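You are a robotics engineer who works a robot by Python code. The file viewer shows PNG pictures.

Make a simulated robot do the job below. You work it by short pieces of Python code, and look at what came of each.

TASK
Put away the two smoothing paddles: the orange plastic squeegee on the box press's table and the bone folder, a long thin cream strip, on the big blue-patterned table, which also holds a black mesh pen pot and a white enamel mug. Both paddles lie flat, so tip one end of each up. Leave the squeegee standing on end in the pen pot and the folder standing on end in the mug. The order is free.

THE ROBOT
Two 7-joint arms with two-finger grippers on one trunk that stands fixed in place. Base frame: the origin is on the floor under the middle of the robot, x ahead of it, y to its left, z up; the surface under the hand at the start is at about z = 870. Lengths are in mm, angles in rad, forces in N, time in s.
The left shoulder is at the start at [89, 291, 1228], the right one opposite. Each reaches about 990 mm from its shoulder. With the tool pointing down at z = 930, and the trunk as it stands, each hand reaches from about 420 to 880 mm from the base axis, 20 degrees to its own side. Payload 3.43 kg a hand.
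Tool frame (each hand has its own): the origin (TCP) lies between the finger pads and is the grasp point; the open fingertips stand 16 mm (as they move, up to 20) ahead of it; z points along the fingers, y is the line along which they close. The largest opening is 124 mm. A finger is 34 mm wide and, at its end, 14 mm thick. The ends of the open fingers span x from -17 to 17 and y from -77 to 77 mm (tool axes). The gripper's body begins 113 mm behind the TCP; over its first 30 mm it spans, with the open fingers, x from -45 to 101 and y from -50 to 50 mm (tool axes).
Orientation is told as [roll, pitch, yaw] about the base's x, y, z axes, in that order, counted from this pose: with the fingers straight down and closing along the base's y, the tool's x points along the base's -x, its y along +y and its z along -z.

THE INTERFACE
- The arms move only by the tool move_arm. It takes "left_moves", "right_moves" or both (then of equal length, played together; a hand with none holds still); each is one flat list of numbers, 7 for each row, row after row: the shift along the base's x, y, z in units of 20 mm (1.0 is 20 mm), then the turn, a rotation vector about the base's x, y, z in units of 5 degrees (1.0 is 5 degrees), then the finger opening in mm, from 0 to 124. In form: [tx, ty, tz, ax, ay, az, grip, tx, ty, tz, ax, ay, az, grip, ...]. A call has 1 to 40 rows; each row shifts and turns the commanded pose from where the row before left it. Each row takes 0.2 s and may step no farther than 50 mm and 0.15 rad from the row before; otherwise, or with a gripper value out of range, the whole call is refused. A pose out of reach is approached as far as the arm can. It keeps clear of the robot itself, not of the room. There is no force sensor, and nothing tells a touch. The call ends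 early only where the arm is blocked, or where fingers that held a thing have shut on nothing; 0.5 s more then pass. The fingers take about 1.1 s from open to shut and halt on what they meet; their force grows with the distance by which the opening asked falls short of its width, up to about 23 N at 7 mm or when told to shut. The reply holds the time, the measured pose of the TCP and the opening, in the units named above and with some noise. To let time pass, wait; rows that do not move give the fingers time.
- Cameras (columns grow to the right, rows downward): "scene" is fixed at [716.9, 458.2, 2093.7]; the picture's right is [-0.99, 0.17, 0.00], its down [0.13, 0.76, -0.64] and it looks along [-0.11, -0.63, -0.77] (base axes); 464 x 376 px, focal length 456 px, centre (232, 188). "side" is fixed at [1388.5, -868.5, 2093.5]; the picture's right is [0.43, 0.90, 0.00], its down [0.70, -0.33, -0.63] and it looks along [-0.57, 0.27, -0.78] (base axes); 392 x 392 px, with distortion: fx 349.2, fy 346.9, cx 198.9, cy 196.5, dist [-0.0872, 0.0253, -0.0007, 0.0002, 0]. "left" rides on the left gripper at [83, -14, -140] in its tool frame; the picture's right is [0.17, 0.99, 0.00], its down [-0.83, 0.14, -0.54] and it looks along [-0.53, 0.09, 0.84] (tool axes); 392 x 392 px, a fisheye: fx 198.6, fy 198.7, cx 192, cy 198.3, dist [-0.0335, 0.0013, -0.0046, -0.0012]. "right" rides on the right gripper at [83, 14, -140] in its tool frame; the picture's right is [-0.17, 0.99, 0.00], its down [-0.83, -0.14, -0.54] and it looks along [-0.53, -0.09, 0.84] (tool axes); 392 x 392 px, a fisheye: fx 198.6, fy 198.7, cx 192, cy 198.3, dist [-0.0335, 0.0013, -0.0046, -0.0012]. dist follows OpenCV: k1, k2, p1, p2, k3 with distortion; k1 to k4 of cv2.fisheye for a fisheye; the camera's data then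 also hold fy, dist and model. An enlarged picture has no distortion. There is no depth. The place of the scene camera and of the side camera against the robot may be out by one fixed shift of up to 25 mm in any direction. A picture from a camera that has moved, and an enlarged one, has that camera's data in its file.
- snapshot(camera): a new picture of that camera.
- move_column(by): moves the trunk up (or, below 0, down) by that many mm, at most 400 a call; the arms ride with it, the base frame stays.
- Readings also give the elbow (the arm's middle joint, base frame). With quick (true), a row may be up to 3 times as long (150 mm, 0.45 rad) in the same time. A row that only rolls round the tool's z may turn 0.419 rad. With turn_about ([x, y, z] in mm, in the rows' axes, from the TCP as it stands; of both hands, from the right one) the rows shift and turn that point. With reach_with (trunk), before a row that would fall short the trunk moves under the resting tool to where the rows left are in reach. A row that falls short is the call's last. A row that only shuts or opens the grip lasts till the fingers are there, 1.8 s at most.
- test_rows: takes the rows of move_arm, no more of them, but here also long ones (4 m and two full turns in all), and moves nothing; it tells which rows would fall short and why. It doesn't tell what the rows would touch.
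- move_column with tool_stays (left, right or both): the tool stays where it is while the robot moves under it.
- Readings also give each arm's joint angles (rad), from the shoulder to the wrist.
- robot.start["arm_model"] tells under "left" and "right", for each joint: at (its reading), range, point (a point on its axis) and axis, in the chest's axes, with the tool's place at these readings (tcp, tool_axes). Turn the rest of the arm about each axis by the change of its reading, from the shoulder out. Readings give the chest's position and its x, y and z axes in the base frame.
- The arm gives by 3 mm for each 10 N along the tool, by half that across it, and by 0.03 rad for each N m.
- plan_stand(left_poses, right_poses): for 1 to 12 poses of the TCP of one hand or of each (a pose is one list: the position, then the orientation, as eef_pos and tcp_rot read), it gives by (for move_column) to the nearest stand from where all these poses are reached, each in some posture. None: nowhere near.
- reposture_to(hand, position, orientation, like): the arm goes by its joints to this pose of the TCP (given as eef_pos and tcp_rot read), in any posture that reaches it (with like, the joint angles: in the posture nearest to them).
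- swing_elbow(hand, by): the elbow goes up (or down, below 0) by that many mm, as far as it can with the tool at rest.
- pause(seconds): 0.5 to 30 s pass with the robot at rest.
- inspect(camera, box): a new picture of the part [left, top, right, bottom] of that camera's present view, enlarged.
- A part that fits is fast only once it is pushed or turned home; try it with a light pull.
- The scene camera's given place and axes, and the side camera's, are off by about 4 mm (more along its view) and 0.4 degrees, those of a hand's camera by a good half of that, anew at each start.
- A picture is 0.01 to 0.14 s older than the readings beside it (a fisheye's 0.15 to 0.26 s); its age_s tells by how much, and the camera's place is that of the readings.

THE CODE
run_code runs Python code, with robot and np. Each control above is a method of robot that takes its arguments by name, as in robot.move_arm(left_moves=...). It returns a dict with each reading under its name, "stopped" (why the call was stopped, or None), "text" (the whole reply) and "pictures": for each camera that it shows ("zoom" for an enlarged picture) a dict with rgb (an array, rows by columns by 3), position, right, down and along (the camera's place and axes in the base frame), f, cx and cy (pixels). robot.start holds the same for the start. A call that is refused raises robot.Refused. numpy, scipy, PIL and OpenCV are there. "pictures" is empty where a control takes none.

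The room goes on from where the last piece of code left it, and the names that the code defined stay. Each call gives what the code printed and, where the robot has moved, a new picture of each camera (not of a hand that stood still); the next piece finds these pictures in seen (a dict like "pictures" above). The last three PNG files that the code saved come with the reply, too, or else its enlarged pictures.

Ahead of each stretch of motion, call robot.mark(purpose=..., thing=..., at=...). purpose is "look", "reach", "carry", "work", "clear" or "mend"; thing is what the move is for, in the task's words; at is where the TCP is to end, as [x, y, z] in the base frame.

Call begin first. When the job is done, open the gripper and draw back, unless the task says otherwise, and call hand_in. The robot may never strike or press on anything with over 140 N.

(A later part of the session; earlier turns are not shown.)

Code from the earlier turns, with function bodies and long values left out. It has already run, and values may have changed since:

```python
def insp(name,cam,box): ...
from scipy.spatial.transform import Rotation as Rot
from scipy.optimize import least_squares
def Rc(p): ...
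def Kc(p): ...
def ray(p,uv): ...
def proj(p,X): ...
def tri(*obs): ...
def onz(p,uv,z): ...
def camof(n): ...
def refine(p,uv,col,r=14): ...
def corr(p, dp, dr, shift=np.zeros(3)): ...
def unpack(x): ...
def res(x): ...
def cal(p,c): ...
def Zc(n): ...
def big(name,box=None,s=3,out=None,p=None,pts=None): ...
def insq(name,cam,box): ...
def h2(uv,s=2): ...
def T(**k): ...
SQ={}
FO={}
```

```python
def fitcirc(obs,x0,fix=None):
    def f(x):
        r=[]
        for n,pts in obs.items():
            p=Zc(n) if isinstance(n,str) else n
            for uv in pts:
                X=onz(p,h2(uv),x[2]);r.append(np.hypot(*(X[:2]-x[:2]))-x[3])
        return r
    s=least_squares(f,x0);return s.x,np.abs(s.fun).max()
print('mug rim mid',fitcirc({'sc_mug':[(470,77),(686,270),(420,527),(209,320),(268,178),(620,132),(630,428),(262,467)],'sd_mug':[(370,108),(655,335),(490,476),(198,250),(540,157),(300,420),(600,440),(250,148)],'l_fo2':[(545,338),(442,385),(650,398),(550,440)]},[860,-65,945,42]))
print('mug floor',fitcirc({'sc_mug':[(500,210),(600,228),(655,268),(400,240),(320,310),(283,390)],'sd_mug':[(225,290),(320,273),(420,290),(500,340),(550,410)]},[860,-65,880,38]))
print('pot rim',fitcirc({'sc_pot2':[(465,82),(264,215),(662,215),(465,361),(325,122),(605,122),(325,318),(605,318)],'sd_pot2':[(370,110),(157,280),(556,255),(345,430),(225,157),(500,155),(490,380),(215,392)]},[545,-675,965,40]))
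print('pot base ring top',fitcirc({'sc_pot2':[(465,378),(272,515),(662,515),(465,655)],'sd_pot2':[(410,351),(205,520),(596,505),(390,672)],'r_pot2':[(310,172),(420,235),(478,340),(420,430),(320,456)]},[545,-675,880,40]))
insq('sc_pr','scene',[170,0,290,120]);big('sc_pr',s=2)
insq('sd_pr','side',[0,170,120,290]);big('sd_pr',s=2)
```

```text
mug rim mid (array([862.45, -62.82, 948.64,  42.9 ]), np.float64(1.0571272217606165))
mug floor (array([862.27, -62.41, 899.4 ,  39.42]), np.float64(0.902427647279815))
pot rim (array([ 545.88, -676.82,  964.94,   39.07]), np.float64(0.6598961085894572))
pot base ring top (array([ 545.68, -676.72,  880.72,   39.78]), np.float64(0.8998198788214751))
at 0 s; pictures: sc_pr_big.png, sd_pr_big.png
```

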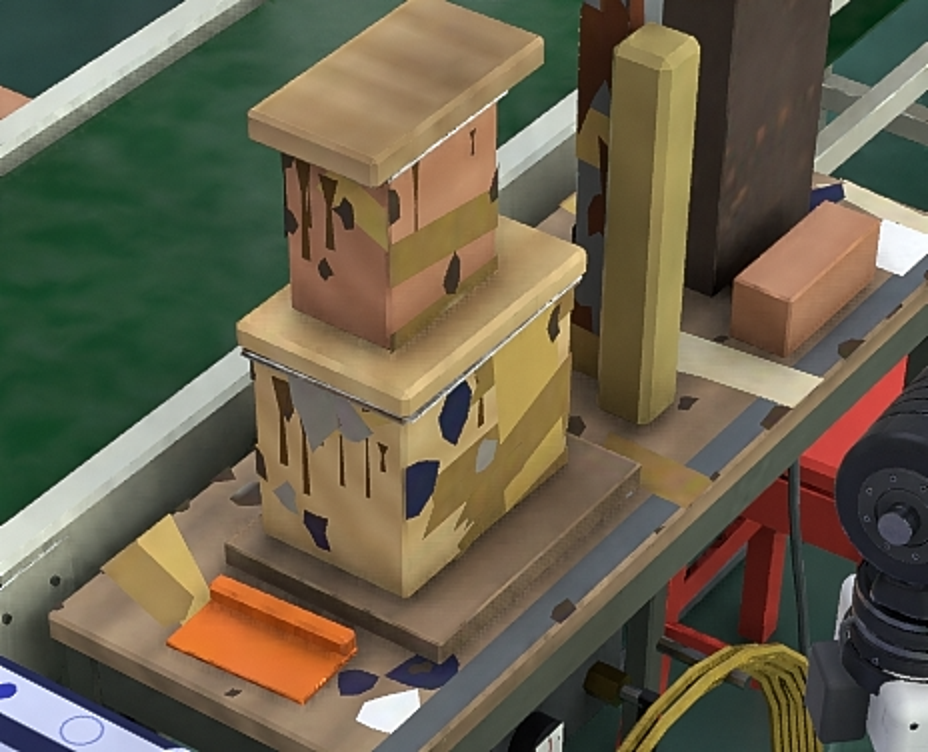

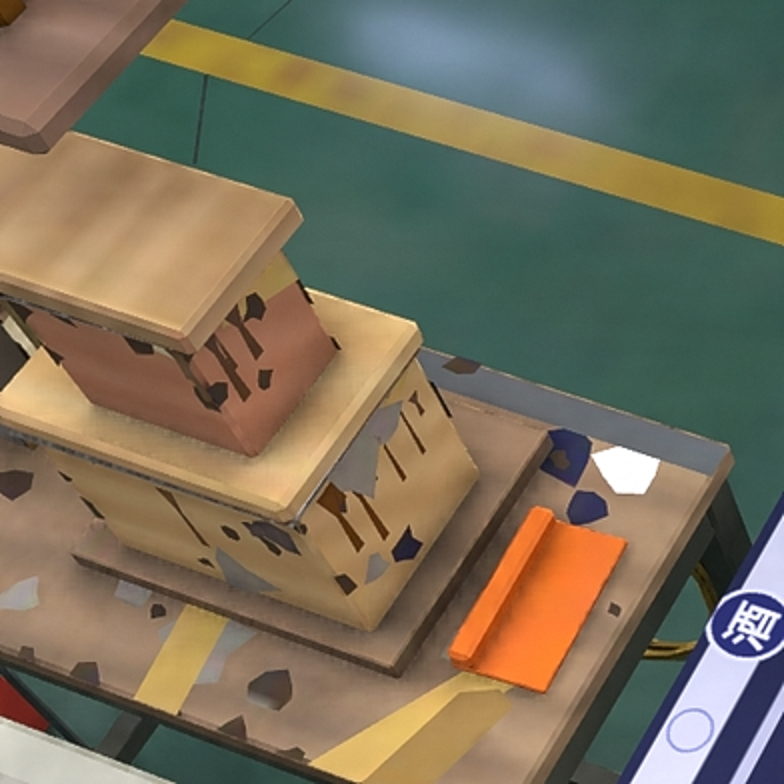

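```python
nn=np.array([.7071,.7071,0]);aa=np.array([.7071,-.7071,0])
ST={}
ST['top_near']=T(sc_pr=(378,168),sd_pr=(294,200))
ST['top_far']=T(sc_pr=(249,113),sd_pr=(185,338))
ST['mid_near']=T(sc_pr=(405,400),sd_pr=(417,325))
ST['mid_far']=T(sc_pr=(238,327),sd_pr=(285,503))
ST['box_near']=T(sc_pr=(407,598),sd_pr=(479,476))
ST['box_far']=T(sc_pr=(264,533),sd_pr=(368,631))
ST['pl_near']=T(sc_pr=(441,645),sd_pr=(548,430))
ST['pl_far']=T(sc_pr=(225,544),sd_pr=(397,668))
ST['tab']=T(sd_pr=(731,447),r_sq2=(737,160))
for k,v in list(ST.items())+list(SQ.items()): print(k,v,'a',round(v[0]@aa,1),'n',round(v[0]@nn,1))
# cord
for z in (871,880,900):
    print(z,[ (onz(Zc(n),h2(uv),z)@aa).round(1) for n,uv in [('sc_pot2',(360,132)),('sc_pot2',(0,472)),('r_pot2',(390,652)),('r_pot2',(640,775))]],(onz(Zc('sd_pot'),(8,340),z)@aa).round(1))
insq('sc_g','scene',[280,80,350,170]);big('sc_g',s=2)
insq('sc_gl','scene',[320,215,390,305]);big('sc_gl',s=2)
insq('sd_g','side',[140,90,200,150]);big('sd_g',s=2)
```

```text
top_near (array([  510.3 , -1024.92,  1194.26]), [0.0, 0.0]) a 1085.6 n -363.9
top_far (array([  578.2 , -1090.31,  1196.24]), [1.4, 1.4]) a 1179.8 n -362.1
mid_near (array([  499.78, -1001.67,  1051.23]), [0.2, 0.2]) a 1061.7 n -354.9
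mid_far (array([  591.72, -1091.79,  1053.08]), [0.4, 0.4]) a 1190.4 n -353.6
box_near (array([  499.43, -1012.13,   889.53]), [0.7, 0.7]) a 1068.8 n -362.5
box_far (array([  582.49, -1097.16,   889.28]), [1.1, 1.1]) a 1187.7 n -363.9
pl_near (array([ 484.22, -963.27,  888.86]), [0.0, 0.0]) a 1023.5 n -338.7
pl_far (array([  611.81, -1087.41,   888.66]), [1.7, 1.7]) a 1201.5 n -336.3
tab (array([ 534.35, -858.26,  867.64]), [0.3, 0.3]) a 984.7 n -229.0
blade_far (array([  658.5 , -1010.65,   874.12]), [1.1, 0.4, 1.3]) a 1180.3 n -249.0
blade_near (array([ 577.58, -938.39,  874.04]), [1.3, 0.6, 1.9]) a 1071.9 n -255.1
bar_near_back (array([ 537.49, -985.11,  888.44]), [1.2, 0.4, 1.3]) a 1076.6 n -316.5
bar_far_back (array([  616.68, -1055.47,   889.33]), [0.9, 0.8, 1.5]) a 1182.4 n -310.3
bar_near_front (array([ 544.46, -978.  ,  888.06]), [2.3, 1.0, 2.1]) a 1076.5 n -306.6
spot (array([ 620.59, -958.84,  870.29]), [1.0, 0.4, 1.1]) a 1116.8 n -239.2
blue (array([ 525.09, -959.11,  870.59]), [0.6, 0.6, 0.8]) a 1049.5 n -306.9
white (array([ 546.05, -919.87,  870.43]), [0.8, 0.3, 1.0]) a 1036.6 n -264.3
plinth_far (array([  610.42, -1091.43,   885.02]), [1.1, 1.1]) a 1203.4 n -340.1
plate_near_back (array([ 536.46, -984.83,  874.64]), [0.4, 0.4]) a 1075.7 n -317.0
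871 [np.float64(955.8), np.float64(955.9), np.float64(954.8), np.float64(958.2)] 956.7
880 [np.float64(950.0), np.float64(950.2), np.float64(944.7), np.float64(947.9)] 961.4
900 [np.float64(937.2), np.float64(937.4), np.float64(922.1), np.float64(925.2)] 971.7
at 0 s; pictures: sc_g_big.png, sc_gl_big.png, sd_g_big.png
```

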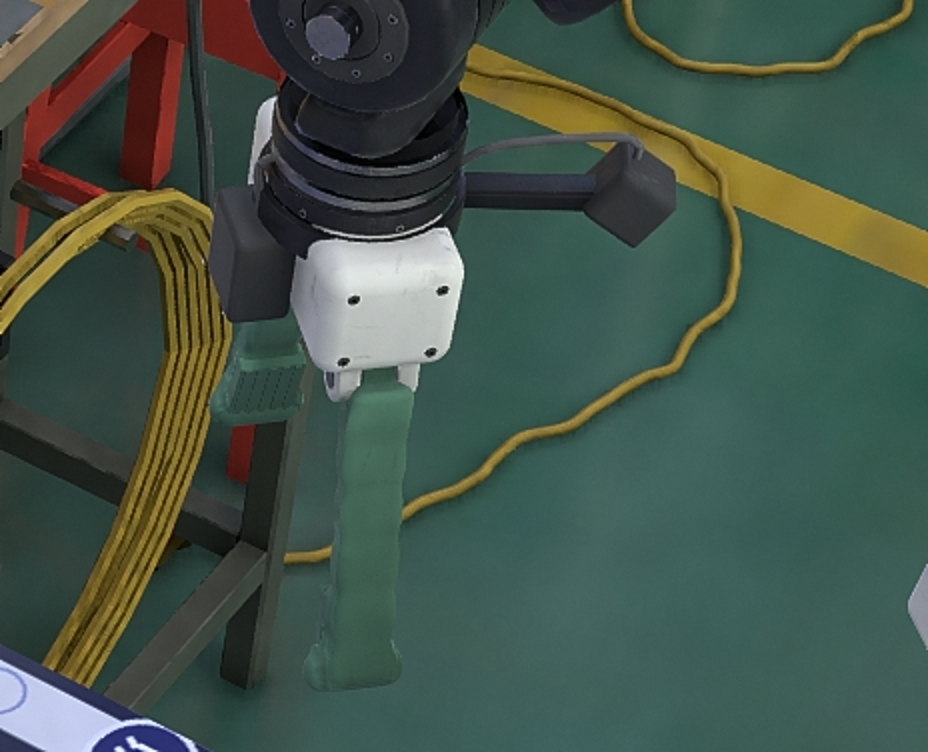

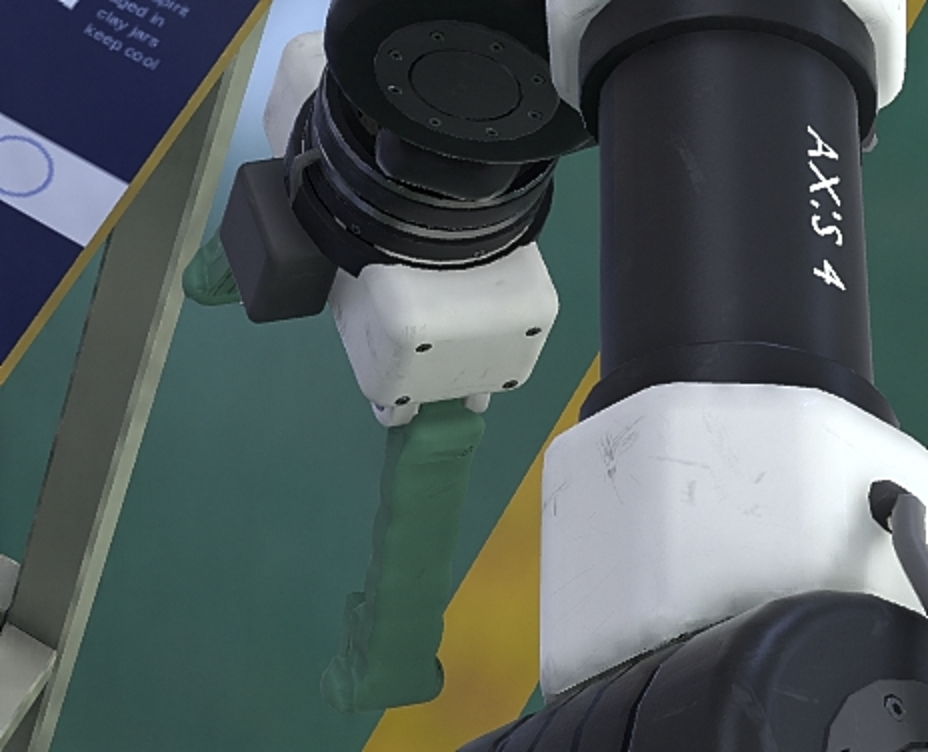

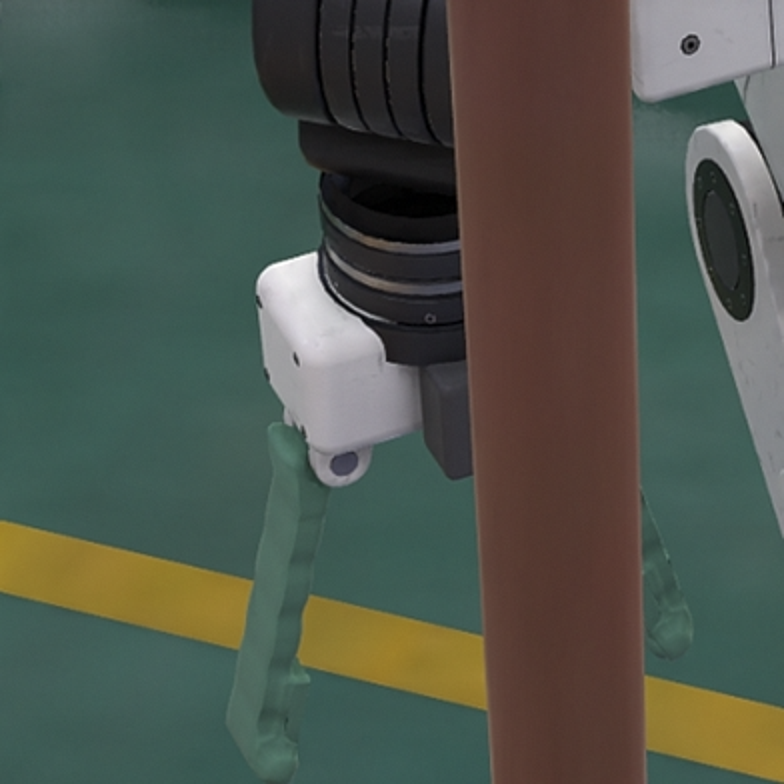

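```python
insq('sc_g2','scene',[290,112,318,166]);big('sc_g2',s=2)
insq('l_f1','left',[70,150,140,250]);big('l_f1',s=2)
insq('sd_g2','side',[152,122,200,154]);big('sd_g2',s=2)
```

```text
at 0 s; pictures: sc_g2_big.png, l_f1_big.png, sd_g2_big.png
```

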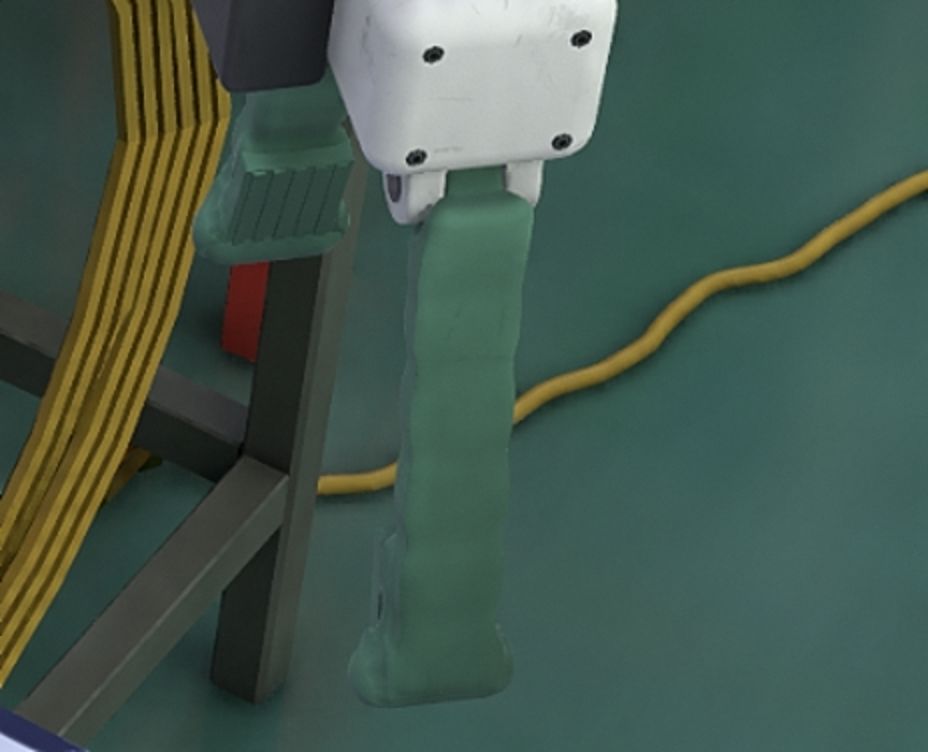

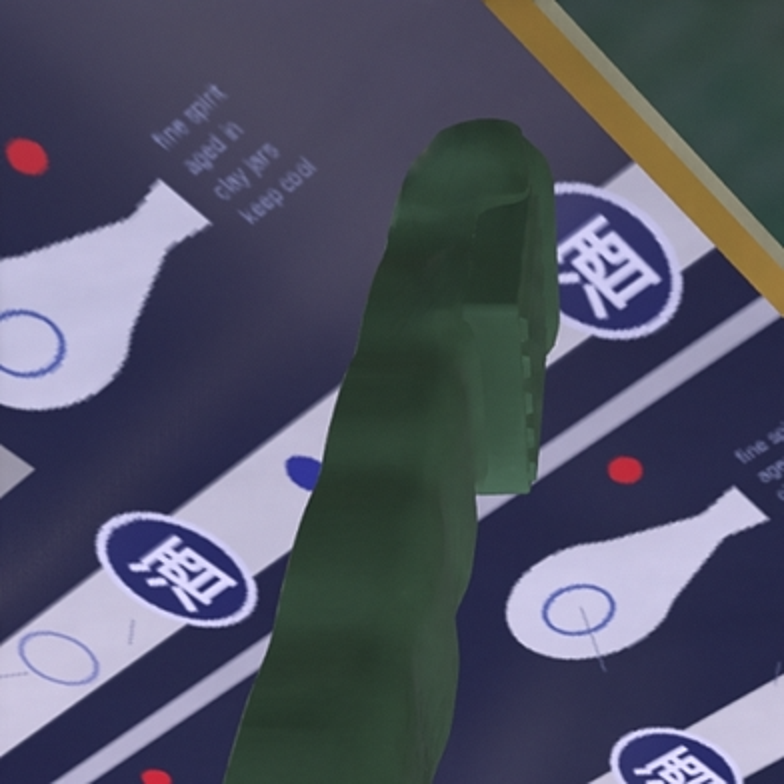

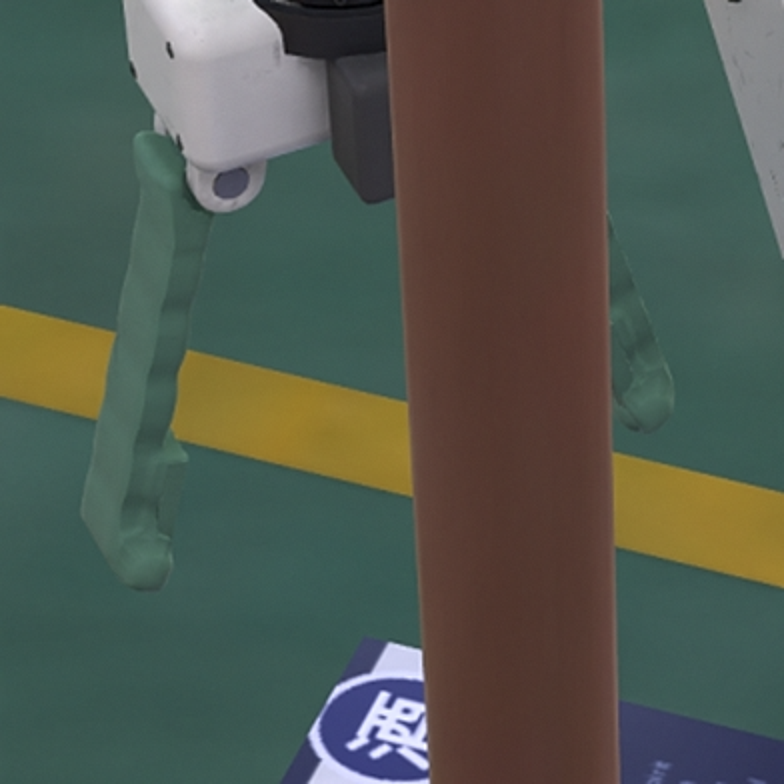

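```python
R0=np.diag([-1.,1,-1])
def Rof(rpy): return Rot.from_euler('xyz',rpy).as_matrix()@R0
def rpyof(R): return Rot.from_matrix(R@R0.T).as_euler('xyz')
st=robot.start
pR=np.array(st['right_eef_pos']);RR=Rof(st['right_tcp_rot'])
pL=np.array(st['left_eef_pos']);RL=Rof(st['left_tcp_rot'])
def tool(X,p=pR,R=RR): return R.T@(X-p)
def onplane_tool(pic,uv,ax,val,p=pR,R=RR):
    o,d=ray(pic,uv);o=R.T@(o-p);d=R.T@d;return o+d*(val-o[ax])/d[ax]
X,e=T(sc_g2=(246,172),sd_g2=(187,457),r_pot2=(268,402));print('pad top -x',tool(X),e)
X,e=T(sc_g2=(352,162),r_pot2=(137,112));print('pad top +x',tool(X),e)
X,e=T(sc_g2=(207,235),sd_g2=(147,561));print('tip end',tool(X),e)
for nm,uv,x in [('hinge',(231,184),-15),('padtop',(187,457),-13),('padbot',(172,535),-13),('tipc',(147,561),-16),('tipin',(171,565),-14),('tiplow',(147,589),-14),('tipout',(120,565),-14),('shaft out',(128,500),-11),('shaft in',(160,470),-11),('shaft out2',(150,370),-11),('shaft in2',(180,375),-11),('shaft out3',(175,215),-11)]:
    print(nm,onplane_tool(Zc('sd_g2'),h2(uv),0,x))
for nm,uv,y in [('padTL',(246,172),-59),('padTR',(352,162),-59),('padBL',(232,243),-63),('padBR',(338,232),-63),('tipL',(195,235),-69),('tipR',(350,215),-69),('tipB',(275,260),-66),('tipBL',(215,262),-66)]:
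    print(nm,onplane_tool(Zc('sc_g2'),h2(uv),1,y))
for nm,uv,y in [('tipL',(349,668),70),('tipR',(513,662),70),('tipB',(430,704),73),('tipBL',(368,703),73),('tipBR',(500,692),73),('shL',(400,560),73),('shR',(503,560),73)]:
    print(nm,onplane_tool(Zc('sc_g2'),h2(uv),1,y))
for nm,uv,x in [('padtop+',(520,306),13),('padbot+',(528,200),13),('padtop-',(532,492),-13),('tip',(480,120),14),('tipin',(545,165),12),('tipout',(408,175),14),('tipin-',(557,335),-12)]:
    print(nm,onplane_tool(Zc('l_f1'),h2(uv),0,x,pL,RL))
```

```text
pad top -x [-13.53 -55.54 -22.06] [0.8, 0.6, 0.8]
pad top +x [ 10.27 -56.66 -20.39] [0.3, 0.3]
tip end [-15.78 -68.3    7.01] [1.7, 1.7]
hinge [ -15.    -37.27 -103.28]
padtop [-13.   -54.94 -22.11]
padbot [-13.   -61.1    1.57]
tipc [-16.   -69.33   4.63]
tipin [-14.   -62.57  10.37]
tiplow [-14.   -69.59  15.78]
tipout [-14.   -75.88   5.04]
shaft out [-11.   -70.86 -12.4 ]
shaft in [-11.   -61.68 -18.81]
shaft out2 [-11.   -61.32 -51.23]
shaft in2 [-11.   -53.81 -46.81]
shaft out3 [-11.   -50.73 -95.71]
padTL [-12.89 -59.   -18.24]
padTR [ 11.36 -59.   -17.71]
padBL [-12.47 -63.     6.84]
padBR [ 12.12 -63.     7.12]
tipL [-19.34 -69.     8.91]
tipR [ 16.59 -69.     8.08]
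tipB [ -0.69 -66.    16.58]
tipBL [-14.82 -66.    15.09]
tipL [-20.45  70.     4.94]
tipR [15.99 70.    9.27]
tipB [-2.15 73.   16.06]
tipBL [-16.08  73.    13.36]
tipBR [13.08 73.   14.93]
shL [-14.49  73.   -29.81]
shR [  8.05  73.   -26.11]
padtop+ [ 13.   -55.32 -24.8 ]
padbot+ [ 13.   -62.05  -1.95]
padtop- [-13.   -56.15 -22.36]
tip [ 14.   -73.65  15.5 ]
tipin [ 12.   -63.89   9.7 ]
tipout [ 14.   -75.35  -2.05]
tipin- [-12.   -63.04   8.79]
at 0 s; pictures: none, as the robot has not moved
```

```python
AM=st['arm_model']['right']
q0=np.array(AM['at']);LIM=np.array(AM['range']);PTS=np.array(AM['point']);AX=np.array(AM['axis'])
AX=AX/np.linalg.norm(AX,axis=1)[:,None]
def chest(r): return np.array(r['chest position']),np.array(r['chest axes']).T
def fk(q,r=st,full=False):
    R=np.eye(3);t=np.zeros(3);js=[]
    for i in range(7):
        js.append(R@PTS[i]+t)
        Ri=Rot.from_rotvec(AX[i]*(q[i]-q0[i])).as_matrix()
        t=t+R@(PTS[i]-Ri@PTS[i]);R=R@Ri
    cp,cR=chest(r)
    p=cp+cR@(R@np.array(AM['tcp'])+t);Rt=cR@R@np.array(AM['tool_axes']).T
    if full: return p,Rt,np.array([cp+cR@j for j in js])
    return p,Rt
print(fk(q0,full=True))
def ik(p,R,qi,r=st,w=0.3):
    def f(q):
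        a,b=fk(q,r);return np.r_[a-p,200*Rot.from_matrix(b@R.T).as_rotvec(),w*(q-qi)]
    s=least_squares(f,np.clip(qi,LIM[:,0]+1e-3,LIM[:,1]-1e-3),bounds=(LIM[:,0],LIM[:,1]))
    return s.x,np.linalg.norm(s.fun[:6])
UP=np.array([0,0,1.])
def hd(deg): return np.array([np.cos(np.radians(deg)),np.sin(np.radians(deg)),0])
def Rgrasp(az,th):
    a=hd(az);t=np.radians(th);z=np.sin(t)*a-np.cos(t)*UP;x=-np.cos(t)*a-np.sin(t)*UP
    return np.stack([x,np.cross(z,x),z],1)
def Rplace(az,th):
    b=hd(az);t=np.radians(th);z=np.cos(t)*b-np.sin(t)*UP;x=np.cos(t)*UP+np.sin(t)*b
    return np.stack([x,np.cross(z,x),z],1)
def row(p0,R0_,p1,R1,g):
    return list((np.array(p1)-p0)/20)+list(np.degrees(Rot.from_matrix(R1@R0_.T).as_rotvec())/5)+[g]
def rows_of(p,R,poses):
    out=[]
    for p1,R1,g in poses: out+=row(p,R,p1,R1,g);p,R=np.array(p1,float),R1
    return [float(v) for v in out]
for th in (30,35,40,45):
    Rg=Rgrasp(-41.7,th);pg=np.array([546,-982,897.])
    print(th,ik(pg,Rg,q0))
    print(robot.test_rows(right_moves=rows_of(pR,RR,[(pg-80*Rg[:,2],Rg,30),(pg,Rg,30)]))['text'])
for th in (0,5,10,20,30):
    Rg=Rgrasp(47.6,th);pg=np.array([843,-265,890.])
    print(th,ik(pg,Rg,q0))
    print(robot.test_rows(right_moves=rows_of(pR,RR,[(pg-80*Rg[:,2],Rg,30),(pg,Rg,30)]))['text'])
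```

```text
(array([ 347.35, -479.4 , 1118.18]), array([[-1.,  0.,  0.],
       [ 0.,  1., -0.],
       [-0., -0., -1.]]), array([[  88.8 , -216.6 , 1226.97],
       [  88.8 , -291.5 , 1226.97],
       [  81.44, -390.9 , 1285.17],
       [  94.14, -618.5 , 1432.19],
       [ 311.04, -446.6 , 1426.92],
       [ 347.04, -479.4 , 1363.11],
       [ 347.12, -479.4 , 1308.14]]))
30 (array([ 1.55,  1.09,  0.12,  0.29, -0.79, -0.84,  0.58]), np.float64(0.012895915512697287))
every row is in reach
35 (array([ 1.54,  1.22, -0.6 ,  0.48, -0.94, -0.3 ,  1.22]), np.float64(0.010250406870864327))
every row is in reach
40 (array([ 1.23,  1.3 , -0.48,  0.73, -0.83, -0.25,  1.4 ]), np.float64(0.005040105566242519))
every row is in reach
45 (array([ 0.96,  1.36, -0.36,  0.9 , -0.68, -0.22,  1.53]), np.float64(0.0030624211741902153))
every row is in reach
0 (array([-1.06,  2.57,  1.54,  1.14, -1.09, -0.04,  1.29]), np.float64(100.93650715774156))
right hand would fall short: row 1, 2 (row 1: joint 2, 5 at its end (1 is at the shoulder); short by 216.0 mm and 0.314 rad; the last pose is in reach with the trunk moved by -100.0 mm; with reach_with the robot looks for a place from which the rows are in reach)
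5 (array([-1.07,  2.57,  1.54,  1.12, -1.05, -0.02,  1.29]), np.float64(87.50807785672889))
right hand would fall short: row 1, 2 (row 1: joint 2, 5 at its end (1 is at the shoulder); short by 183.0 mm and 0.279 rad; the last pose is in reach with the trunk moved by -50.0 mm; with reach_with the robot looks for a place from which the rows are in reach)
10 (array([-1.07,  2.57,  1.53,  1.11, -1.02,  0.02,  1.28]), np.float64(74.25949307768435))
right hand would fall short: row 1, 2 (row 1: joint 2, 5 at its end (1 is at the shoulder); short by 149.0 mm and 0.227 rad; another posture of the arm reaches the last pose; with reach_with the robot looks for a place from which the rows are in reach)
20 (array([-1.08,  2.57,  1.5 ,  1.07, -0.93,  0.09,  1.28]), np.float64(48.45800338985408))
right hand would fall short: row 1, 2 (row 1: joint 2 at its end (1 is at the shoulder); short by 79.0 mm and 0.14 rad; another posture of the arm reaches the last pose; with reach_with the robot looks for a place from which the rows are in reach)
30 (array([-1.09,  2.57,  1.47,  1.03, -0.83,  0.18,  1.27]), np.float64(23.956956456105313))
right hand would fall short: row 1, 2 (row 1: joint 2 at its end (1 is at the shoulder); short by 8.0 mm and 0.017 rad; another posture of the arm reaches the last pose; with reach_with the robot looks for a place from which the rows are in reach)
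at 0 s; pictures: scene, side
```

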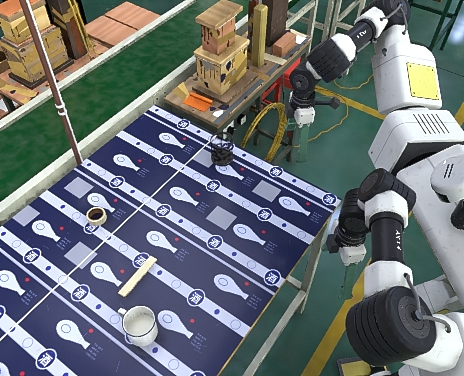

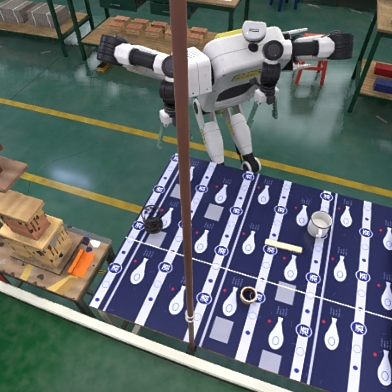

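```python
from scipy.interpolate import PchipInterpolator
def Rap(az,ph):  # heading of the closing plane, pitch from straight down (toward heading)
    return Rgrasp(az,ph)
def path(keys,ms=35.,mr=0.12,ease=True,nmin=2):
    # keys: rows of x,y,z,az,pitch,grip
    K=np.array(keys,float)
    d=np.maximum(np.linalg.norm(np.diff(K[:,:3],axis=0),axis=1)/ms,np.radians(np.linalg.norm(np.diff(K[:,3:5],axis=0),axis=1))/mr)
    t=np.r_[0,np.cumsum(np.maximum(d,1e-3))]
    f=PchipInterpolator(t,K,axis=0)
    tt=np.linspace(0,t[-1],400);F=f(tt)
    dd=np.maximum(np.linalg.norm(np.diff(F[:,:3],axis=0),axis=1)/ms,np.radians(np.linalg.norm(np.diff(F[:,3:5],axis=0),axis=1))/mr)+1e-9
    s=np.r_[0,np.cumsum(dd)]
    n=max(nmin,int(np.ceil(s[-1]+(2 if ease else 0))))
    w=np.ones(n)
    if ease and n>=4: w[0]=w[-1]=1/3;w[1]=w[-2]=2/3
    u=np.cumsum(w)/w.sum()*s[-1]
    G=f(np.interp(u,s,tt))
    return [(g[:3],Rap(g[3],g[4]),float(np.clip(g[5],0,124))) for g in G]
def sim(poses,q,r=st,every=3):
    for i,(p,R,g) in enumerate(poses):
        q,e=ik(p,R,q,r,w=1.0)
        if i%every==0 or i==len(poses)-1:
            js=fk(q,r,True)[2];print(i,p.round(0),q,round(e,1),'elb',js[3].round(0),'wr',js[5].round(0))
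    return q
th=35
pg=np.array([546,-982,897.]);Rg=Rap(-41.7,th);pre=pg-70*Rg[:,2]
A=[[*pR,0,0,124],[*pre,-41.7,th,30],[*pg,-41.7,th,30]]
q=sim(path(A),q0);qg=q
for yaw in (-131.7,-160,-190):
    print('yaw',yaw)
    B=[A[-1],[540,-975,930,-41.7,th-10,0],[540,-830,1060,(yaw-41.7)/2,th-55,0],[546,-677,1090,yaw,th-90,0],[546,-677,990,yaw,th-90,0]]
    q=sim(path(B),qg)
    ks=[(np.array(k[:3]),Rap(k[3],k[4]),k[5]) for k in A[1:]+B[1:]]
    print(robot.test_rows(right_moves=rows_of(pR,RR,ks))['text'])
```

```text
0 [ 348. -490. 1119.] [ 0.73  2.1   0.22  2.31 -1.47  0.63  2.38] 0.0 elb [  86. -621. 1428.] wr [ 343. -490. 1364.]
3 [ 365. -580. 1115.] [ 1.01  2.05 -0.15  2.16 -1.47  0.45  2.26] 0.0 elb [  40. -634. 1398.] wr [ 327. -573. 1356.]
6 [ 390. -679. 1099.] [ 1.19  2.03 -0.45  1.98 -1.36  0.26  2.19] 0.0 elb [  18. -642. 1372.] wr [ 319. -651. 1332.]
9 [ 420. -773. 1071.] [ 1.22  1.98 -0.63  1.77 -1.19  0.1   2.14] 0.0 elb [  26. -652. 1349.] wr [ 329. -719. 1292.]
12 [ 457. -860. 1030.] [ 1.17  1.85 -0.68  1.52 -1.04 -0.03  2.07] 0.0 elb [  60. -667. 1311.] wr [ 355. -781. 1238.]
15 [ 501. -935.  975.] [ 1.17  1.57 -0.55  1.12 -1.03 -0.18  1.78] 0.0 elb [ 122. -676. 1228.] wr [ 396. -842. 1176.]
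18 [ 541. -978.  907.] [ 1.5   1.27 -0.63  0.57 -0.97 -0.28  1.31] 0.0 elb [ 212. -653. 1171.] wr [ 436. -885. 1107.]
19 [ 546. -982.  897.] [ 1.55  1.23 -0.65  0.48 -0.94 -0.28  1.24] 0.0 elb [ 227. -647. 1169.] wr [ 441. -889. 1098.]
yaw -131.7
0 [ 544. -981.  904.] [ 1.7   1.18 -0.68  0.33 -0.98 -0.33  1.12] 0.0 elb [ 249. -640. 1182.] wr [ 445. -893. 1110.]
3 [ 540. -959.  960.] [ 1.91  1.    0.21  0.15 -0.13 -1.34 -0.11] 0.1 elb [ 294. -618. 1215.] wr [ 493. -913. 1196.]
6 [ 540. -916. 1009.] [ 2.04  0.94  0.07  0.17  0.   -1.62  0.06] 14.5 elb [ 315. -604. 1240.] wr [ 524. -893. 1252.]
9 [ 540. -869. 1042.] [ 2.12  0.92  0.07  0.17  0.   -1.82  0.37] 21.2 elb [ 319. -600. 1257.] wr [ 532. -885. 1284.]
12 [ 540. -820. 1063.] [ 2.14  0.92  0.23  0.17  0.   -1.99  0.68] 19.1 elb [ 314. -603. 1261.] wr [ 522. -891. 1293.]
15 [ 542. -768. 1075.] [ 2.21  0.96  0.43  0.03  0.   -2.01  0.99] 6.6 elb [ 294. -615. 1275.] wr [ 505. -903. 1275.]
18 [ 544. -714. 1084.] [ 2.17  0.95  0.6   0.03  0.33 -2.01  0.94] 45.1 elb [ 295. -616. 1263.] wr [ 492. -908. 1241.]
21 [ 546. -677. 1057.] [ 2.07  0.91  0.64  0.03  0.92 -2.01  0.49] 69.4 elb [ 309. -608. 1242.] wr [ 474. -889. 1178.]
24 [ 546. -677.  990.] [ 1.92  0.9   0.71  0.03  1.16 -2.01  0.19] 51.5 elb [ 313. -605. 1205.] wr [ 456. -872. 1110.]
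right hand would fall short: row 4, 5, 6 (row 4: the arm is stretched; short by 110.0 mm and 0.611 rad; another posture of the arm reaches the last pose; with reach_with the robot looks for a place from which the rows are in reach)
yaw -160
0 [ 544. -981.  905.] [ 1.7   1.18 -0.68  0.33 -0.98 -0.34  1.12] 0.0 elb [ 249. -640. 1183.] wr [ 445. -893. 1111.]
3 [ 540. -959.  961.] [ 1.91  0.99  0.22  0.16 -0.09 -1.35 -0.14] 0.2 elb [ 296. -617. 1214.] wr [ 494. -913. 1197.]
6 [ 540. -921. 1005.] [ 2.03  0.95  0.07  0.17  0.   -1.59  0.1 ] 14.3 elb [ 314. -605. 1238.] wr [ 522. -895. 1248.]
9 [ 540. -882. 1034.] [ 2.1   0.93  0.07  0.17  0.   -1.77  0.43] 19.7 elb [ 317. -602. 1253.] wr [ 528. -888. 1278.]
12 [ 540. -842. 1055.] [ 2.13  0.93  0.19  0.17  0.   -1.91  0.76] 15.3 elb [ 312. -605. 1261.] wr [ 518. -894. 1292.]
15 [ 541. -800. 1068.] [ 2.25  0.95  0.22  0.03  0.28 -1.93  0.81] 0.0 elb [ 302. -608. 1285.] wr [ 496. -904. 1285.]
18 [ 542. -755. 1078.] [ 2.24  0.92  0.22  0.03  0.94 -2.01  0.47] 24.6 elb [ 313. -601. 1283.] wr [ 465. -893. 1266.]
21 [ 544. -709. 1085.] [ 2.2   0.9   0.35  0.03  1.39 -2.01  0.28] 66.4 elb [ 315. -601. 1275.] wr [ 446. -870. 1238.]
24 [ 546. -677. 1059.] [ 2.1   0.91  0.55  0.03  1.47 -2.01  0.27] 96.9 elb [ 311. -606. 1249.] wr [ 439. -866. 1185.]
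27 [ 546. -677.  990.] [ 1.92  0.92  0.74  0.03  1.47 -2.01  0.17] 87.6 elb [ 304. -611. 1206.] wr [ 423. -865. 1109.]
right hand would fall short: row 4, 5, 6 (row 4: the arm is stretched; short by 93.0 mm and 0.611 rad; another posture of the arm reaches the last pose; with reach_with the robot looks for a place from which the rows are in reach)
yaw -190
0 [ 544. -981.  904.] [ 1.7   1.18 -0.68  0.33 -0.98 -0.33  1.12] 0.0 elb [ 249. -640. 1182.] wr [ 445. -893. 1110.]
3 [ 540. -960.  960.] [ 1.91  0.99  0.22  0.15 -0.11 -1.34 -0.11] 0.2 elb [ 295. -618. 1214.] wr [ 493. -913. 1196.]
6 [ 540. -927. 1000.] [ 2.02  0.95  0.08  0.17  0.   -1.57  0.11] 13.8 elb [ 313. -606. 1236.] wr [ 520. -896. 1244.]
9 [ 540. -895. 1027.] [ 2.08  0.94  0.07  0.17  0.   -1.72  0.45] 19.0 elb [ 316. -603. 1250.] wr [ 526. -890. 1271.]
12 [ 540. -863. 1046.] [ 2.12  0.94  0.15  0.17  0.   -1.83  0.78] 15.1 elb [ 312. -605. 1258.] wr [ 519. -894. 1287.]
15 [ 540. -829. 1060.] [ 2.19  0.95  0.24  0.11  0.08 -1.88  1.03] 0.0 elb [ 303. -610. 1272.] wr [ 502. -905. 1290.]
18 [ 541. -792. 1070.] [ 2.25  0.9   0.01  0.03  1.18 -2.01  0.3 ] 1.1 elb [ 322. -593. 1289.] wr [ 457. -879. 1283.]
21 [ 542. -754. 1078.] [ 2.24  0.9   0.13  0.03  1.47 -2.01  0.31] 38.0 elb [ 320. -595. 1286.] wr [ 440. -865. 1267.]
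24 [ 544. -716. 1084.] [ 2.25  0.9   0.23  0.03  1.47 -2.01  0.53] 90.5 elb [ 317. -597. 1287.] wr [ 441. -865. 1262.]
27 [ 546. -678. 1090.] [ 2.29  0.87  0.31  0.03  1.47 -1.91  0.76] 153.7 elb [ 321. -592. 1296.] wr [ 457. -854. 1271.]
30 [ 546. -677. 1001.] [ 2.08  0.95  1.09  0.03  1.47 -1.4   0.57] 153.9 elb [ 290. -621. 1233.] wr [ 438. -862. 1145.]
31 [ 546. -677.  990.] [ 2.05  0.96  1.21  0.03  1.47 -1.32  0.54] 153.0 elb [ 284. -624. 1223.] wr [ 434. -862. 1129.]
right hand would fall short: row 4, 5, 6 (row 4: the arm is stretched; short by 44.0 mm and 0.349 rad; another posture of the arm reaches the last pose; with reach_with the robot looks for a place from which the rows are in reach)
at 0 s; pictures: scene, side
```

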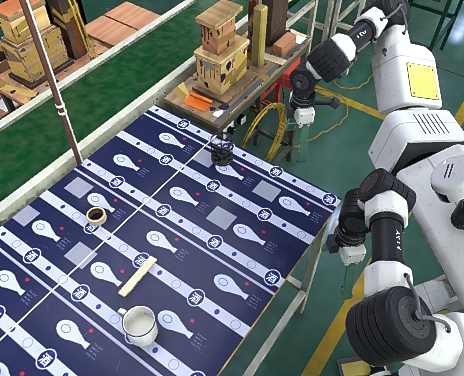

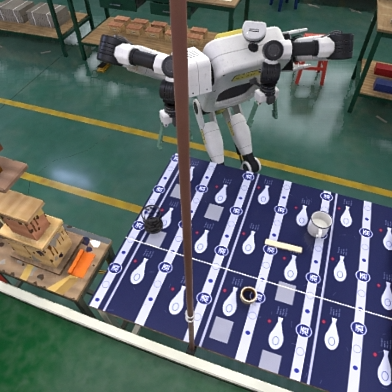

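```python
def Ratr(az,t,ro): return Rgrasp(az,t)@Rot.from_rotvec([0,0,np.radians(ro)]).as_matrix()
def ang(A,B): return np.linalg.norm(Rot.from_matrix(B@A.T).as_rotvec())
def path(keys,ms=35.,mr=0.13,ease=True,nmin=2):
    # keys: rows of x,y,z,az,tilt,roll,grip
    K=np.array(keys,float)
    def dist(F):
        Rs=[Ratr(*k[3:6]) for k in F]
        return np.maximum(np.linalg.norm(np.diff(F[:,:3],axis=0),axis=1)/ms,np.array([ang(a,b) for a,b in zip(Rs,Rs[1:])])/mr)
    t=np.r_[0,np.cumsum(np.maximum(dist(K),1e-3))]
    f=PchipInterpolator(t,K,axis=0)
    tt=np.linspace(0,t[-1],200);s=np.r_[0,np.cumsum(dist(f(tt))+1e-9)]
    n=max(nmin,int(np.ceil(s[-1]+(2 if ease else 0))))
    w=np.ones(n)
    if ease and n>=4: w[0]=w[-1]=1/3;w[1]=w[-2]=2/3
    G=f(np.interp(np.cumsum(w)/w.sum()*s[-1],s,tt))
    return [(g[:3],Ratr(*g[3:6]),float(np.clip(g[6],0,124))) for g in G]
def kp(ks): return [(np.array(k[:3],float),Ratr(*k[3:6]),k[6]) for k in ks]
th=38
Rg=Ratr(-41.7,th,0);pre=pg-70*Rg[:,2]
A=[[*pR,0,0,0,124],[*pre,-41.7,th,0,30],[*pg,-41.7,th,0,30]]
qg=sim(path(A),q0,every=6)
for ro in (-180,180):
  for az in (-30,0):
    print('roll',ro,'az',az)
    B=[A[-1],[530,-966,935,-41.7,th,0,0],[520,-830,1050,(az-41.7)/2,45,ro/2,0],[546,-677,1095,az,90-th,ro,0],[546,-677,995,az,90-th,ro,0]]
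    q=sim(path(B),qg,every=6)
    print(robot.test_rows(right_moves=rows_of(pR,RR,kp(A[1:]+B[1:])))['text'])
```

```text
0 [ 348. -490. 1119.] [ 0.73  2.09  0.22  2.31 -1.47  0.63  2.38] 0.0 elb [  85. -621. 1428.] wr [ 343. -490. 1364.]
6 [ 387. -678. 1098.] [ 1.25  2.04 -0.51  2.01 -1.33  0.23  2.21] 0.0 elb [   7. -641. 1369.] wr [ 310. -648. 1328.]
12 [ 455. -858. 1026.] [ 1.27  1.87 -0.81  1.59 -0.96 -0.07  2.1 ] 0.0 elb [  45. -666. 1312.] wr [ 345. -773. 1228.]
18 [ 541. -978.  906.] [ 1.42  1.35 -0.77  0.75 -0.86 -0.18  1.51] 0.0 elb [ 185. -662. 1176.] wr [ 428. -878. 1099.]
19 [ 546. -982.  897.] [ 1.46  1.31 -0.78  0.67 -0.85 -0.17  1.46] 0.0 elb [ 198. -657. 1170.] wr [ 433. -882. 1090.]
roll -180 az -30
0 [ 541. -978.  907.] [ 1.43  1.35 -0.77  0.74 -0.87 -0.18  1.51] 0.0 elb [ 185. -662. 1176.] wr [ 429. -878. 1100.]
6 [ 522. -902. 1007.] [ 1.34  1.65 -0.78  1.35 -0.94 -0.22  1.4 ] 0.0 elb [  99. -677. 1249.] wr [ 400. -800. 1193.]
12 [ 520. -854. 1038.] [ 1.28  1.78 -0.77  1.59 -0.87 -0.24  0.81] 0.0 elb [  68. -673. 1285.] wr [ 385. -752. 1216.]
18 [ 524. -789. 1065.] [ 1.2   1.87 -0.71  1.84 -0.83 -0.31  0.22] 0.0 elb [  51. -665. 1317.] wr [ 376. -688. 1232.]
24 [ 537. -716. 1086.] [ 1.09  1.89 -0.56  2.04 -0.87 -0.42 -0.37] 0.0 elb [  58. -662. 1332.] wr [ 376. -618. 1242.]
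30 [ 546. -677. 1007.] [ 0.96  1.82 -0.66  2.12 -0.65 -0.64 -0.8 ] 0.0 elb [  82. -669. 1306.] wr [ 379. -580. 1157.]
31 [ 546. -677.  995.] [ 0.95  1.81 -0.68  2.11 -0.61 -0.65 -0.82] 0.0 elb [  84. -670. 1302.] wr [ 379. -580. 1146.]
every row is in reach
roll -180 az 0
0 [ 542. -978.  907.] [ 1.43  1.35 -0.77  0.74 -0.87 -0.18  1.51] 0.0 elb [ 186. -662. 1176.] wr [ 429. -878. 1100.]
6 [ 523. -906. 1003.] [ 1.33  1.65 -0.79  1.31 -0.91 -0.15  1.4 ] 0.0 elb [  98. -677. 1250.] wr [ 395. -814. 1191.]
12 [ 520. -865. 1032.] [ 1.27  1.8  -0.83  1.5  -0.77 -0.04  0.79] 0.0 elb [  64. -672. 1289.] wr [ 372. -789. 1212.]
18 [ 521. -815. 1056.] [ 1.2   1.93 -0.86  1.67 -0.59  0.04  0.17] 0.0 elb [  39. -661. 1328.] wr [ 355. -759. 1227.]
24 [ 530. -753. 1076.] [ 1.13  2.02 -0.85  1.82 -0.43  0.07 -0.46] 0.0 elb [  27. -649. 1360.] wr [ 349. -720. 1238.]
30 [ 543. -689. 1092.] [ 1.06  2.08 -0.81  1.94 -0.28  0.09 -1.12] 0.0 elb [  28. -640. 1383.] wr [ 352. -683. 1245.]
35 [ 546. -677.  995.] [ 1.01  1.95 -0.98  1.93 -0.1  -0.02 -1.36] 0.0 elb [  54. -659. 1339.] wr [ 353. -677. 1146.]
every row is in reach
roll 180 az -30
0 [ 541. -978.  907.] [ 1.43  1.35 -0.77  0.74 -0.87 -0.18  1.51] 0.0 elb [ 186. -662. 1176.] wr [ 429. -878. 1100.]
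6 [ 522. -900. 1008.] [ 1.37  1.66 -0.8   1.36 -0.94 -0.22  2.5 ] 0.0 elb [  97. -677. 1250.] wr [ 399. -798. 1194.]
12 [ 520. -846. 1043.] [ 2.97  1.83 -2.03  1.56 -1.09 -0.38  3.  ] 33.8 elb [  54. -671. 1166.] wr [ 358. -769. 1204.]
18 [ 526. -771. 1071.] [ 2.97  2.07 -2.57  2.18  0.32 -1.14  3.  ] 118.9 elb [  -3. -638. 1084.] wr [ 344. -573. 1108.]
24 [ 542. -692. 1092.] [ 0.89  0.81  0.25  2.06  1.32 -2.01  2.16] 0.0 elb [ 205. -575.  992.] wr [ 378. -595. 1245.]
29 [ 546. -677.  995.] [ 0.84  0.51  0.34  2.06  1.47 -1.77  1.98] 0.0 elb [ 212. -489.  919.] wr [ 379. -580. 1146.]
every row is in reach
roll 180 az 0
0 [ 542. -978.  907.] [ 1.43  1.35 -0.77  0.74 -0.87 -0.18  1.5 ] 0.0 elb [ 186. -662. 1176.] wr [ 429. -878. 1100.]
6 [ 522. -897. 1010.] [ 1.37  1.69 -0.85  1.35 -0.88 -0.12  2.47] 0.0 elb [  88. -676. 1257.] wr [ 388. -809. 1196.]
12 [ 520. -834. 1048.] [ 2.97  1.81 -1.98  1.5  -1.16 -0.21  3.  ] 13.8 elb [  57. -672. 1173.] wr [ 352. -783. 1218.]
18 [ 530. -750. 1077.] [ 1.04  0.43  1.16  1.83 -1.47 -1.08  3.  ] 95.0 elb [ 258. -480.  936.] wr [ 360. -668. 1141.]
24 [ 546. -677. 1063.] [ 1.5   0.09  1.19  2.    0.   -2.01  1.95] 21.5 elb [ 404. -358. 1014.] wr [ 358. -658. 1201.]
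27 [ 546. -677.  995.] [ 1.48  0.08  1.32  1.93  0.   -2.01  1.82] 1.0 elb [ 399. -352. 1004.] wr [ 353. -676. 1145.]
right hand would fall short: row 5, 6 (row 5: joint 6 at its end (1 is at the shoulder); short by 101.0 mm and 0.855 rad; another posture of the arm reaches the last pose; with reach_with the robot looks for a place from which the rows are in reach)
at 0 s; pictures: scene, side
```

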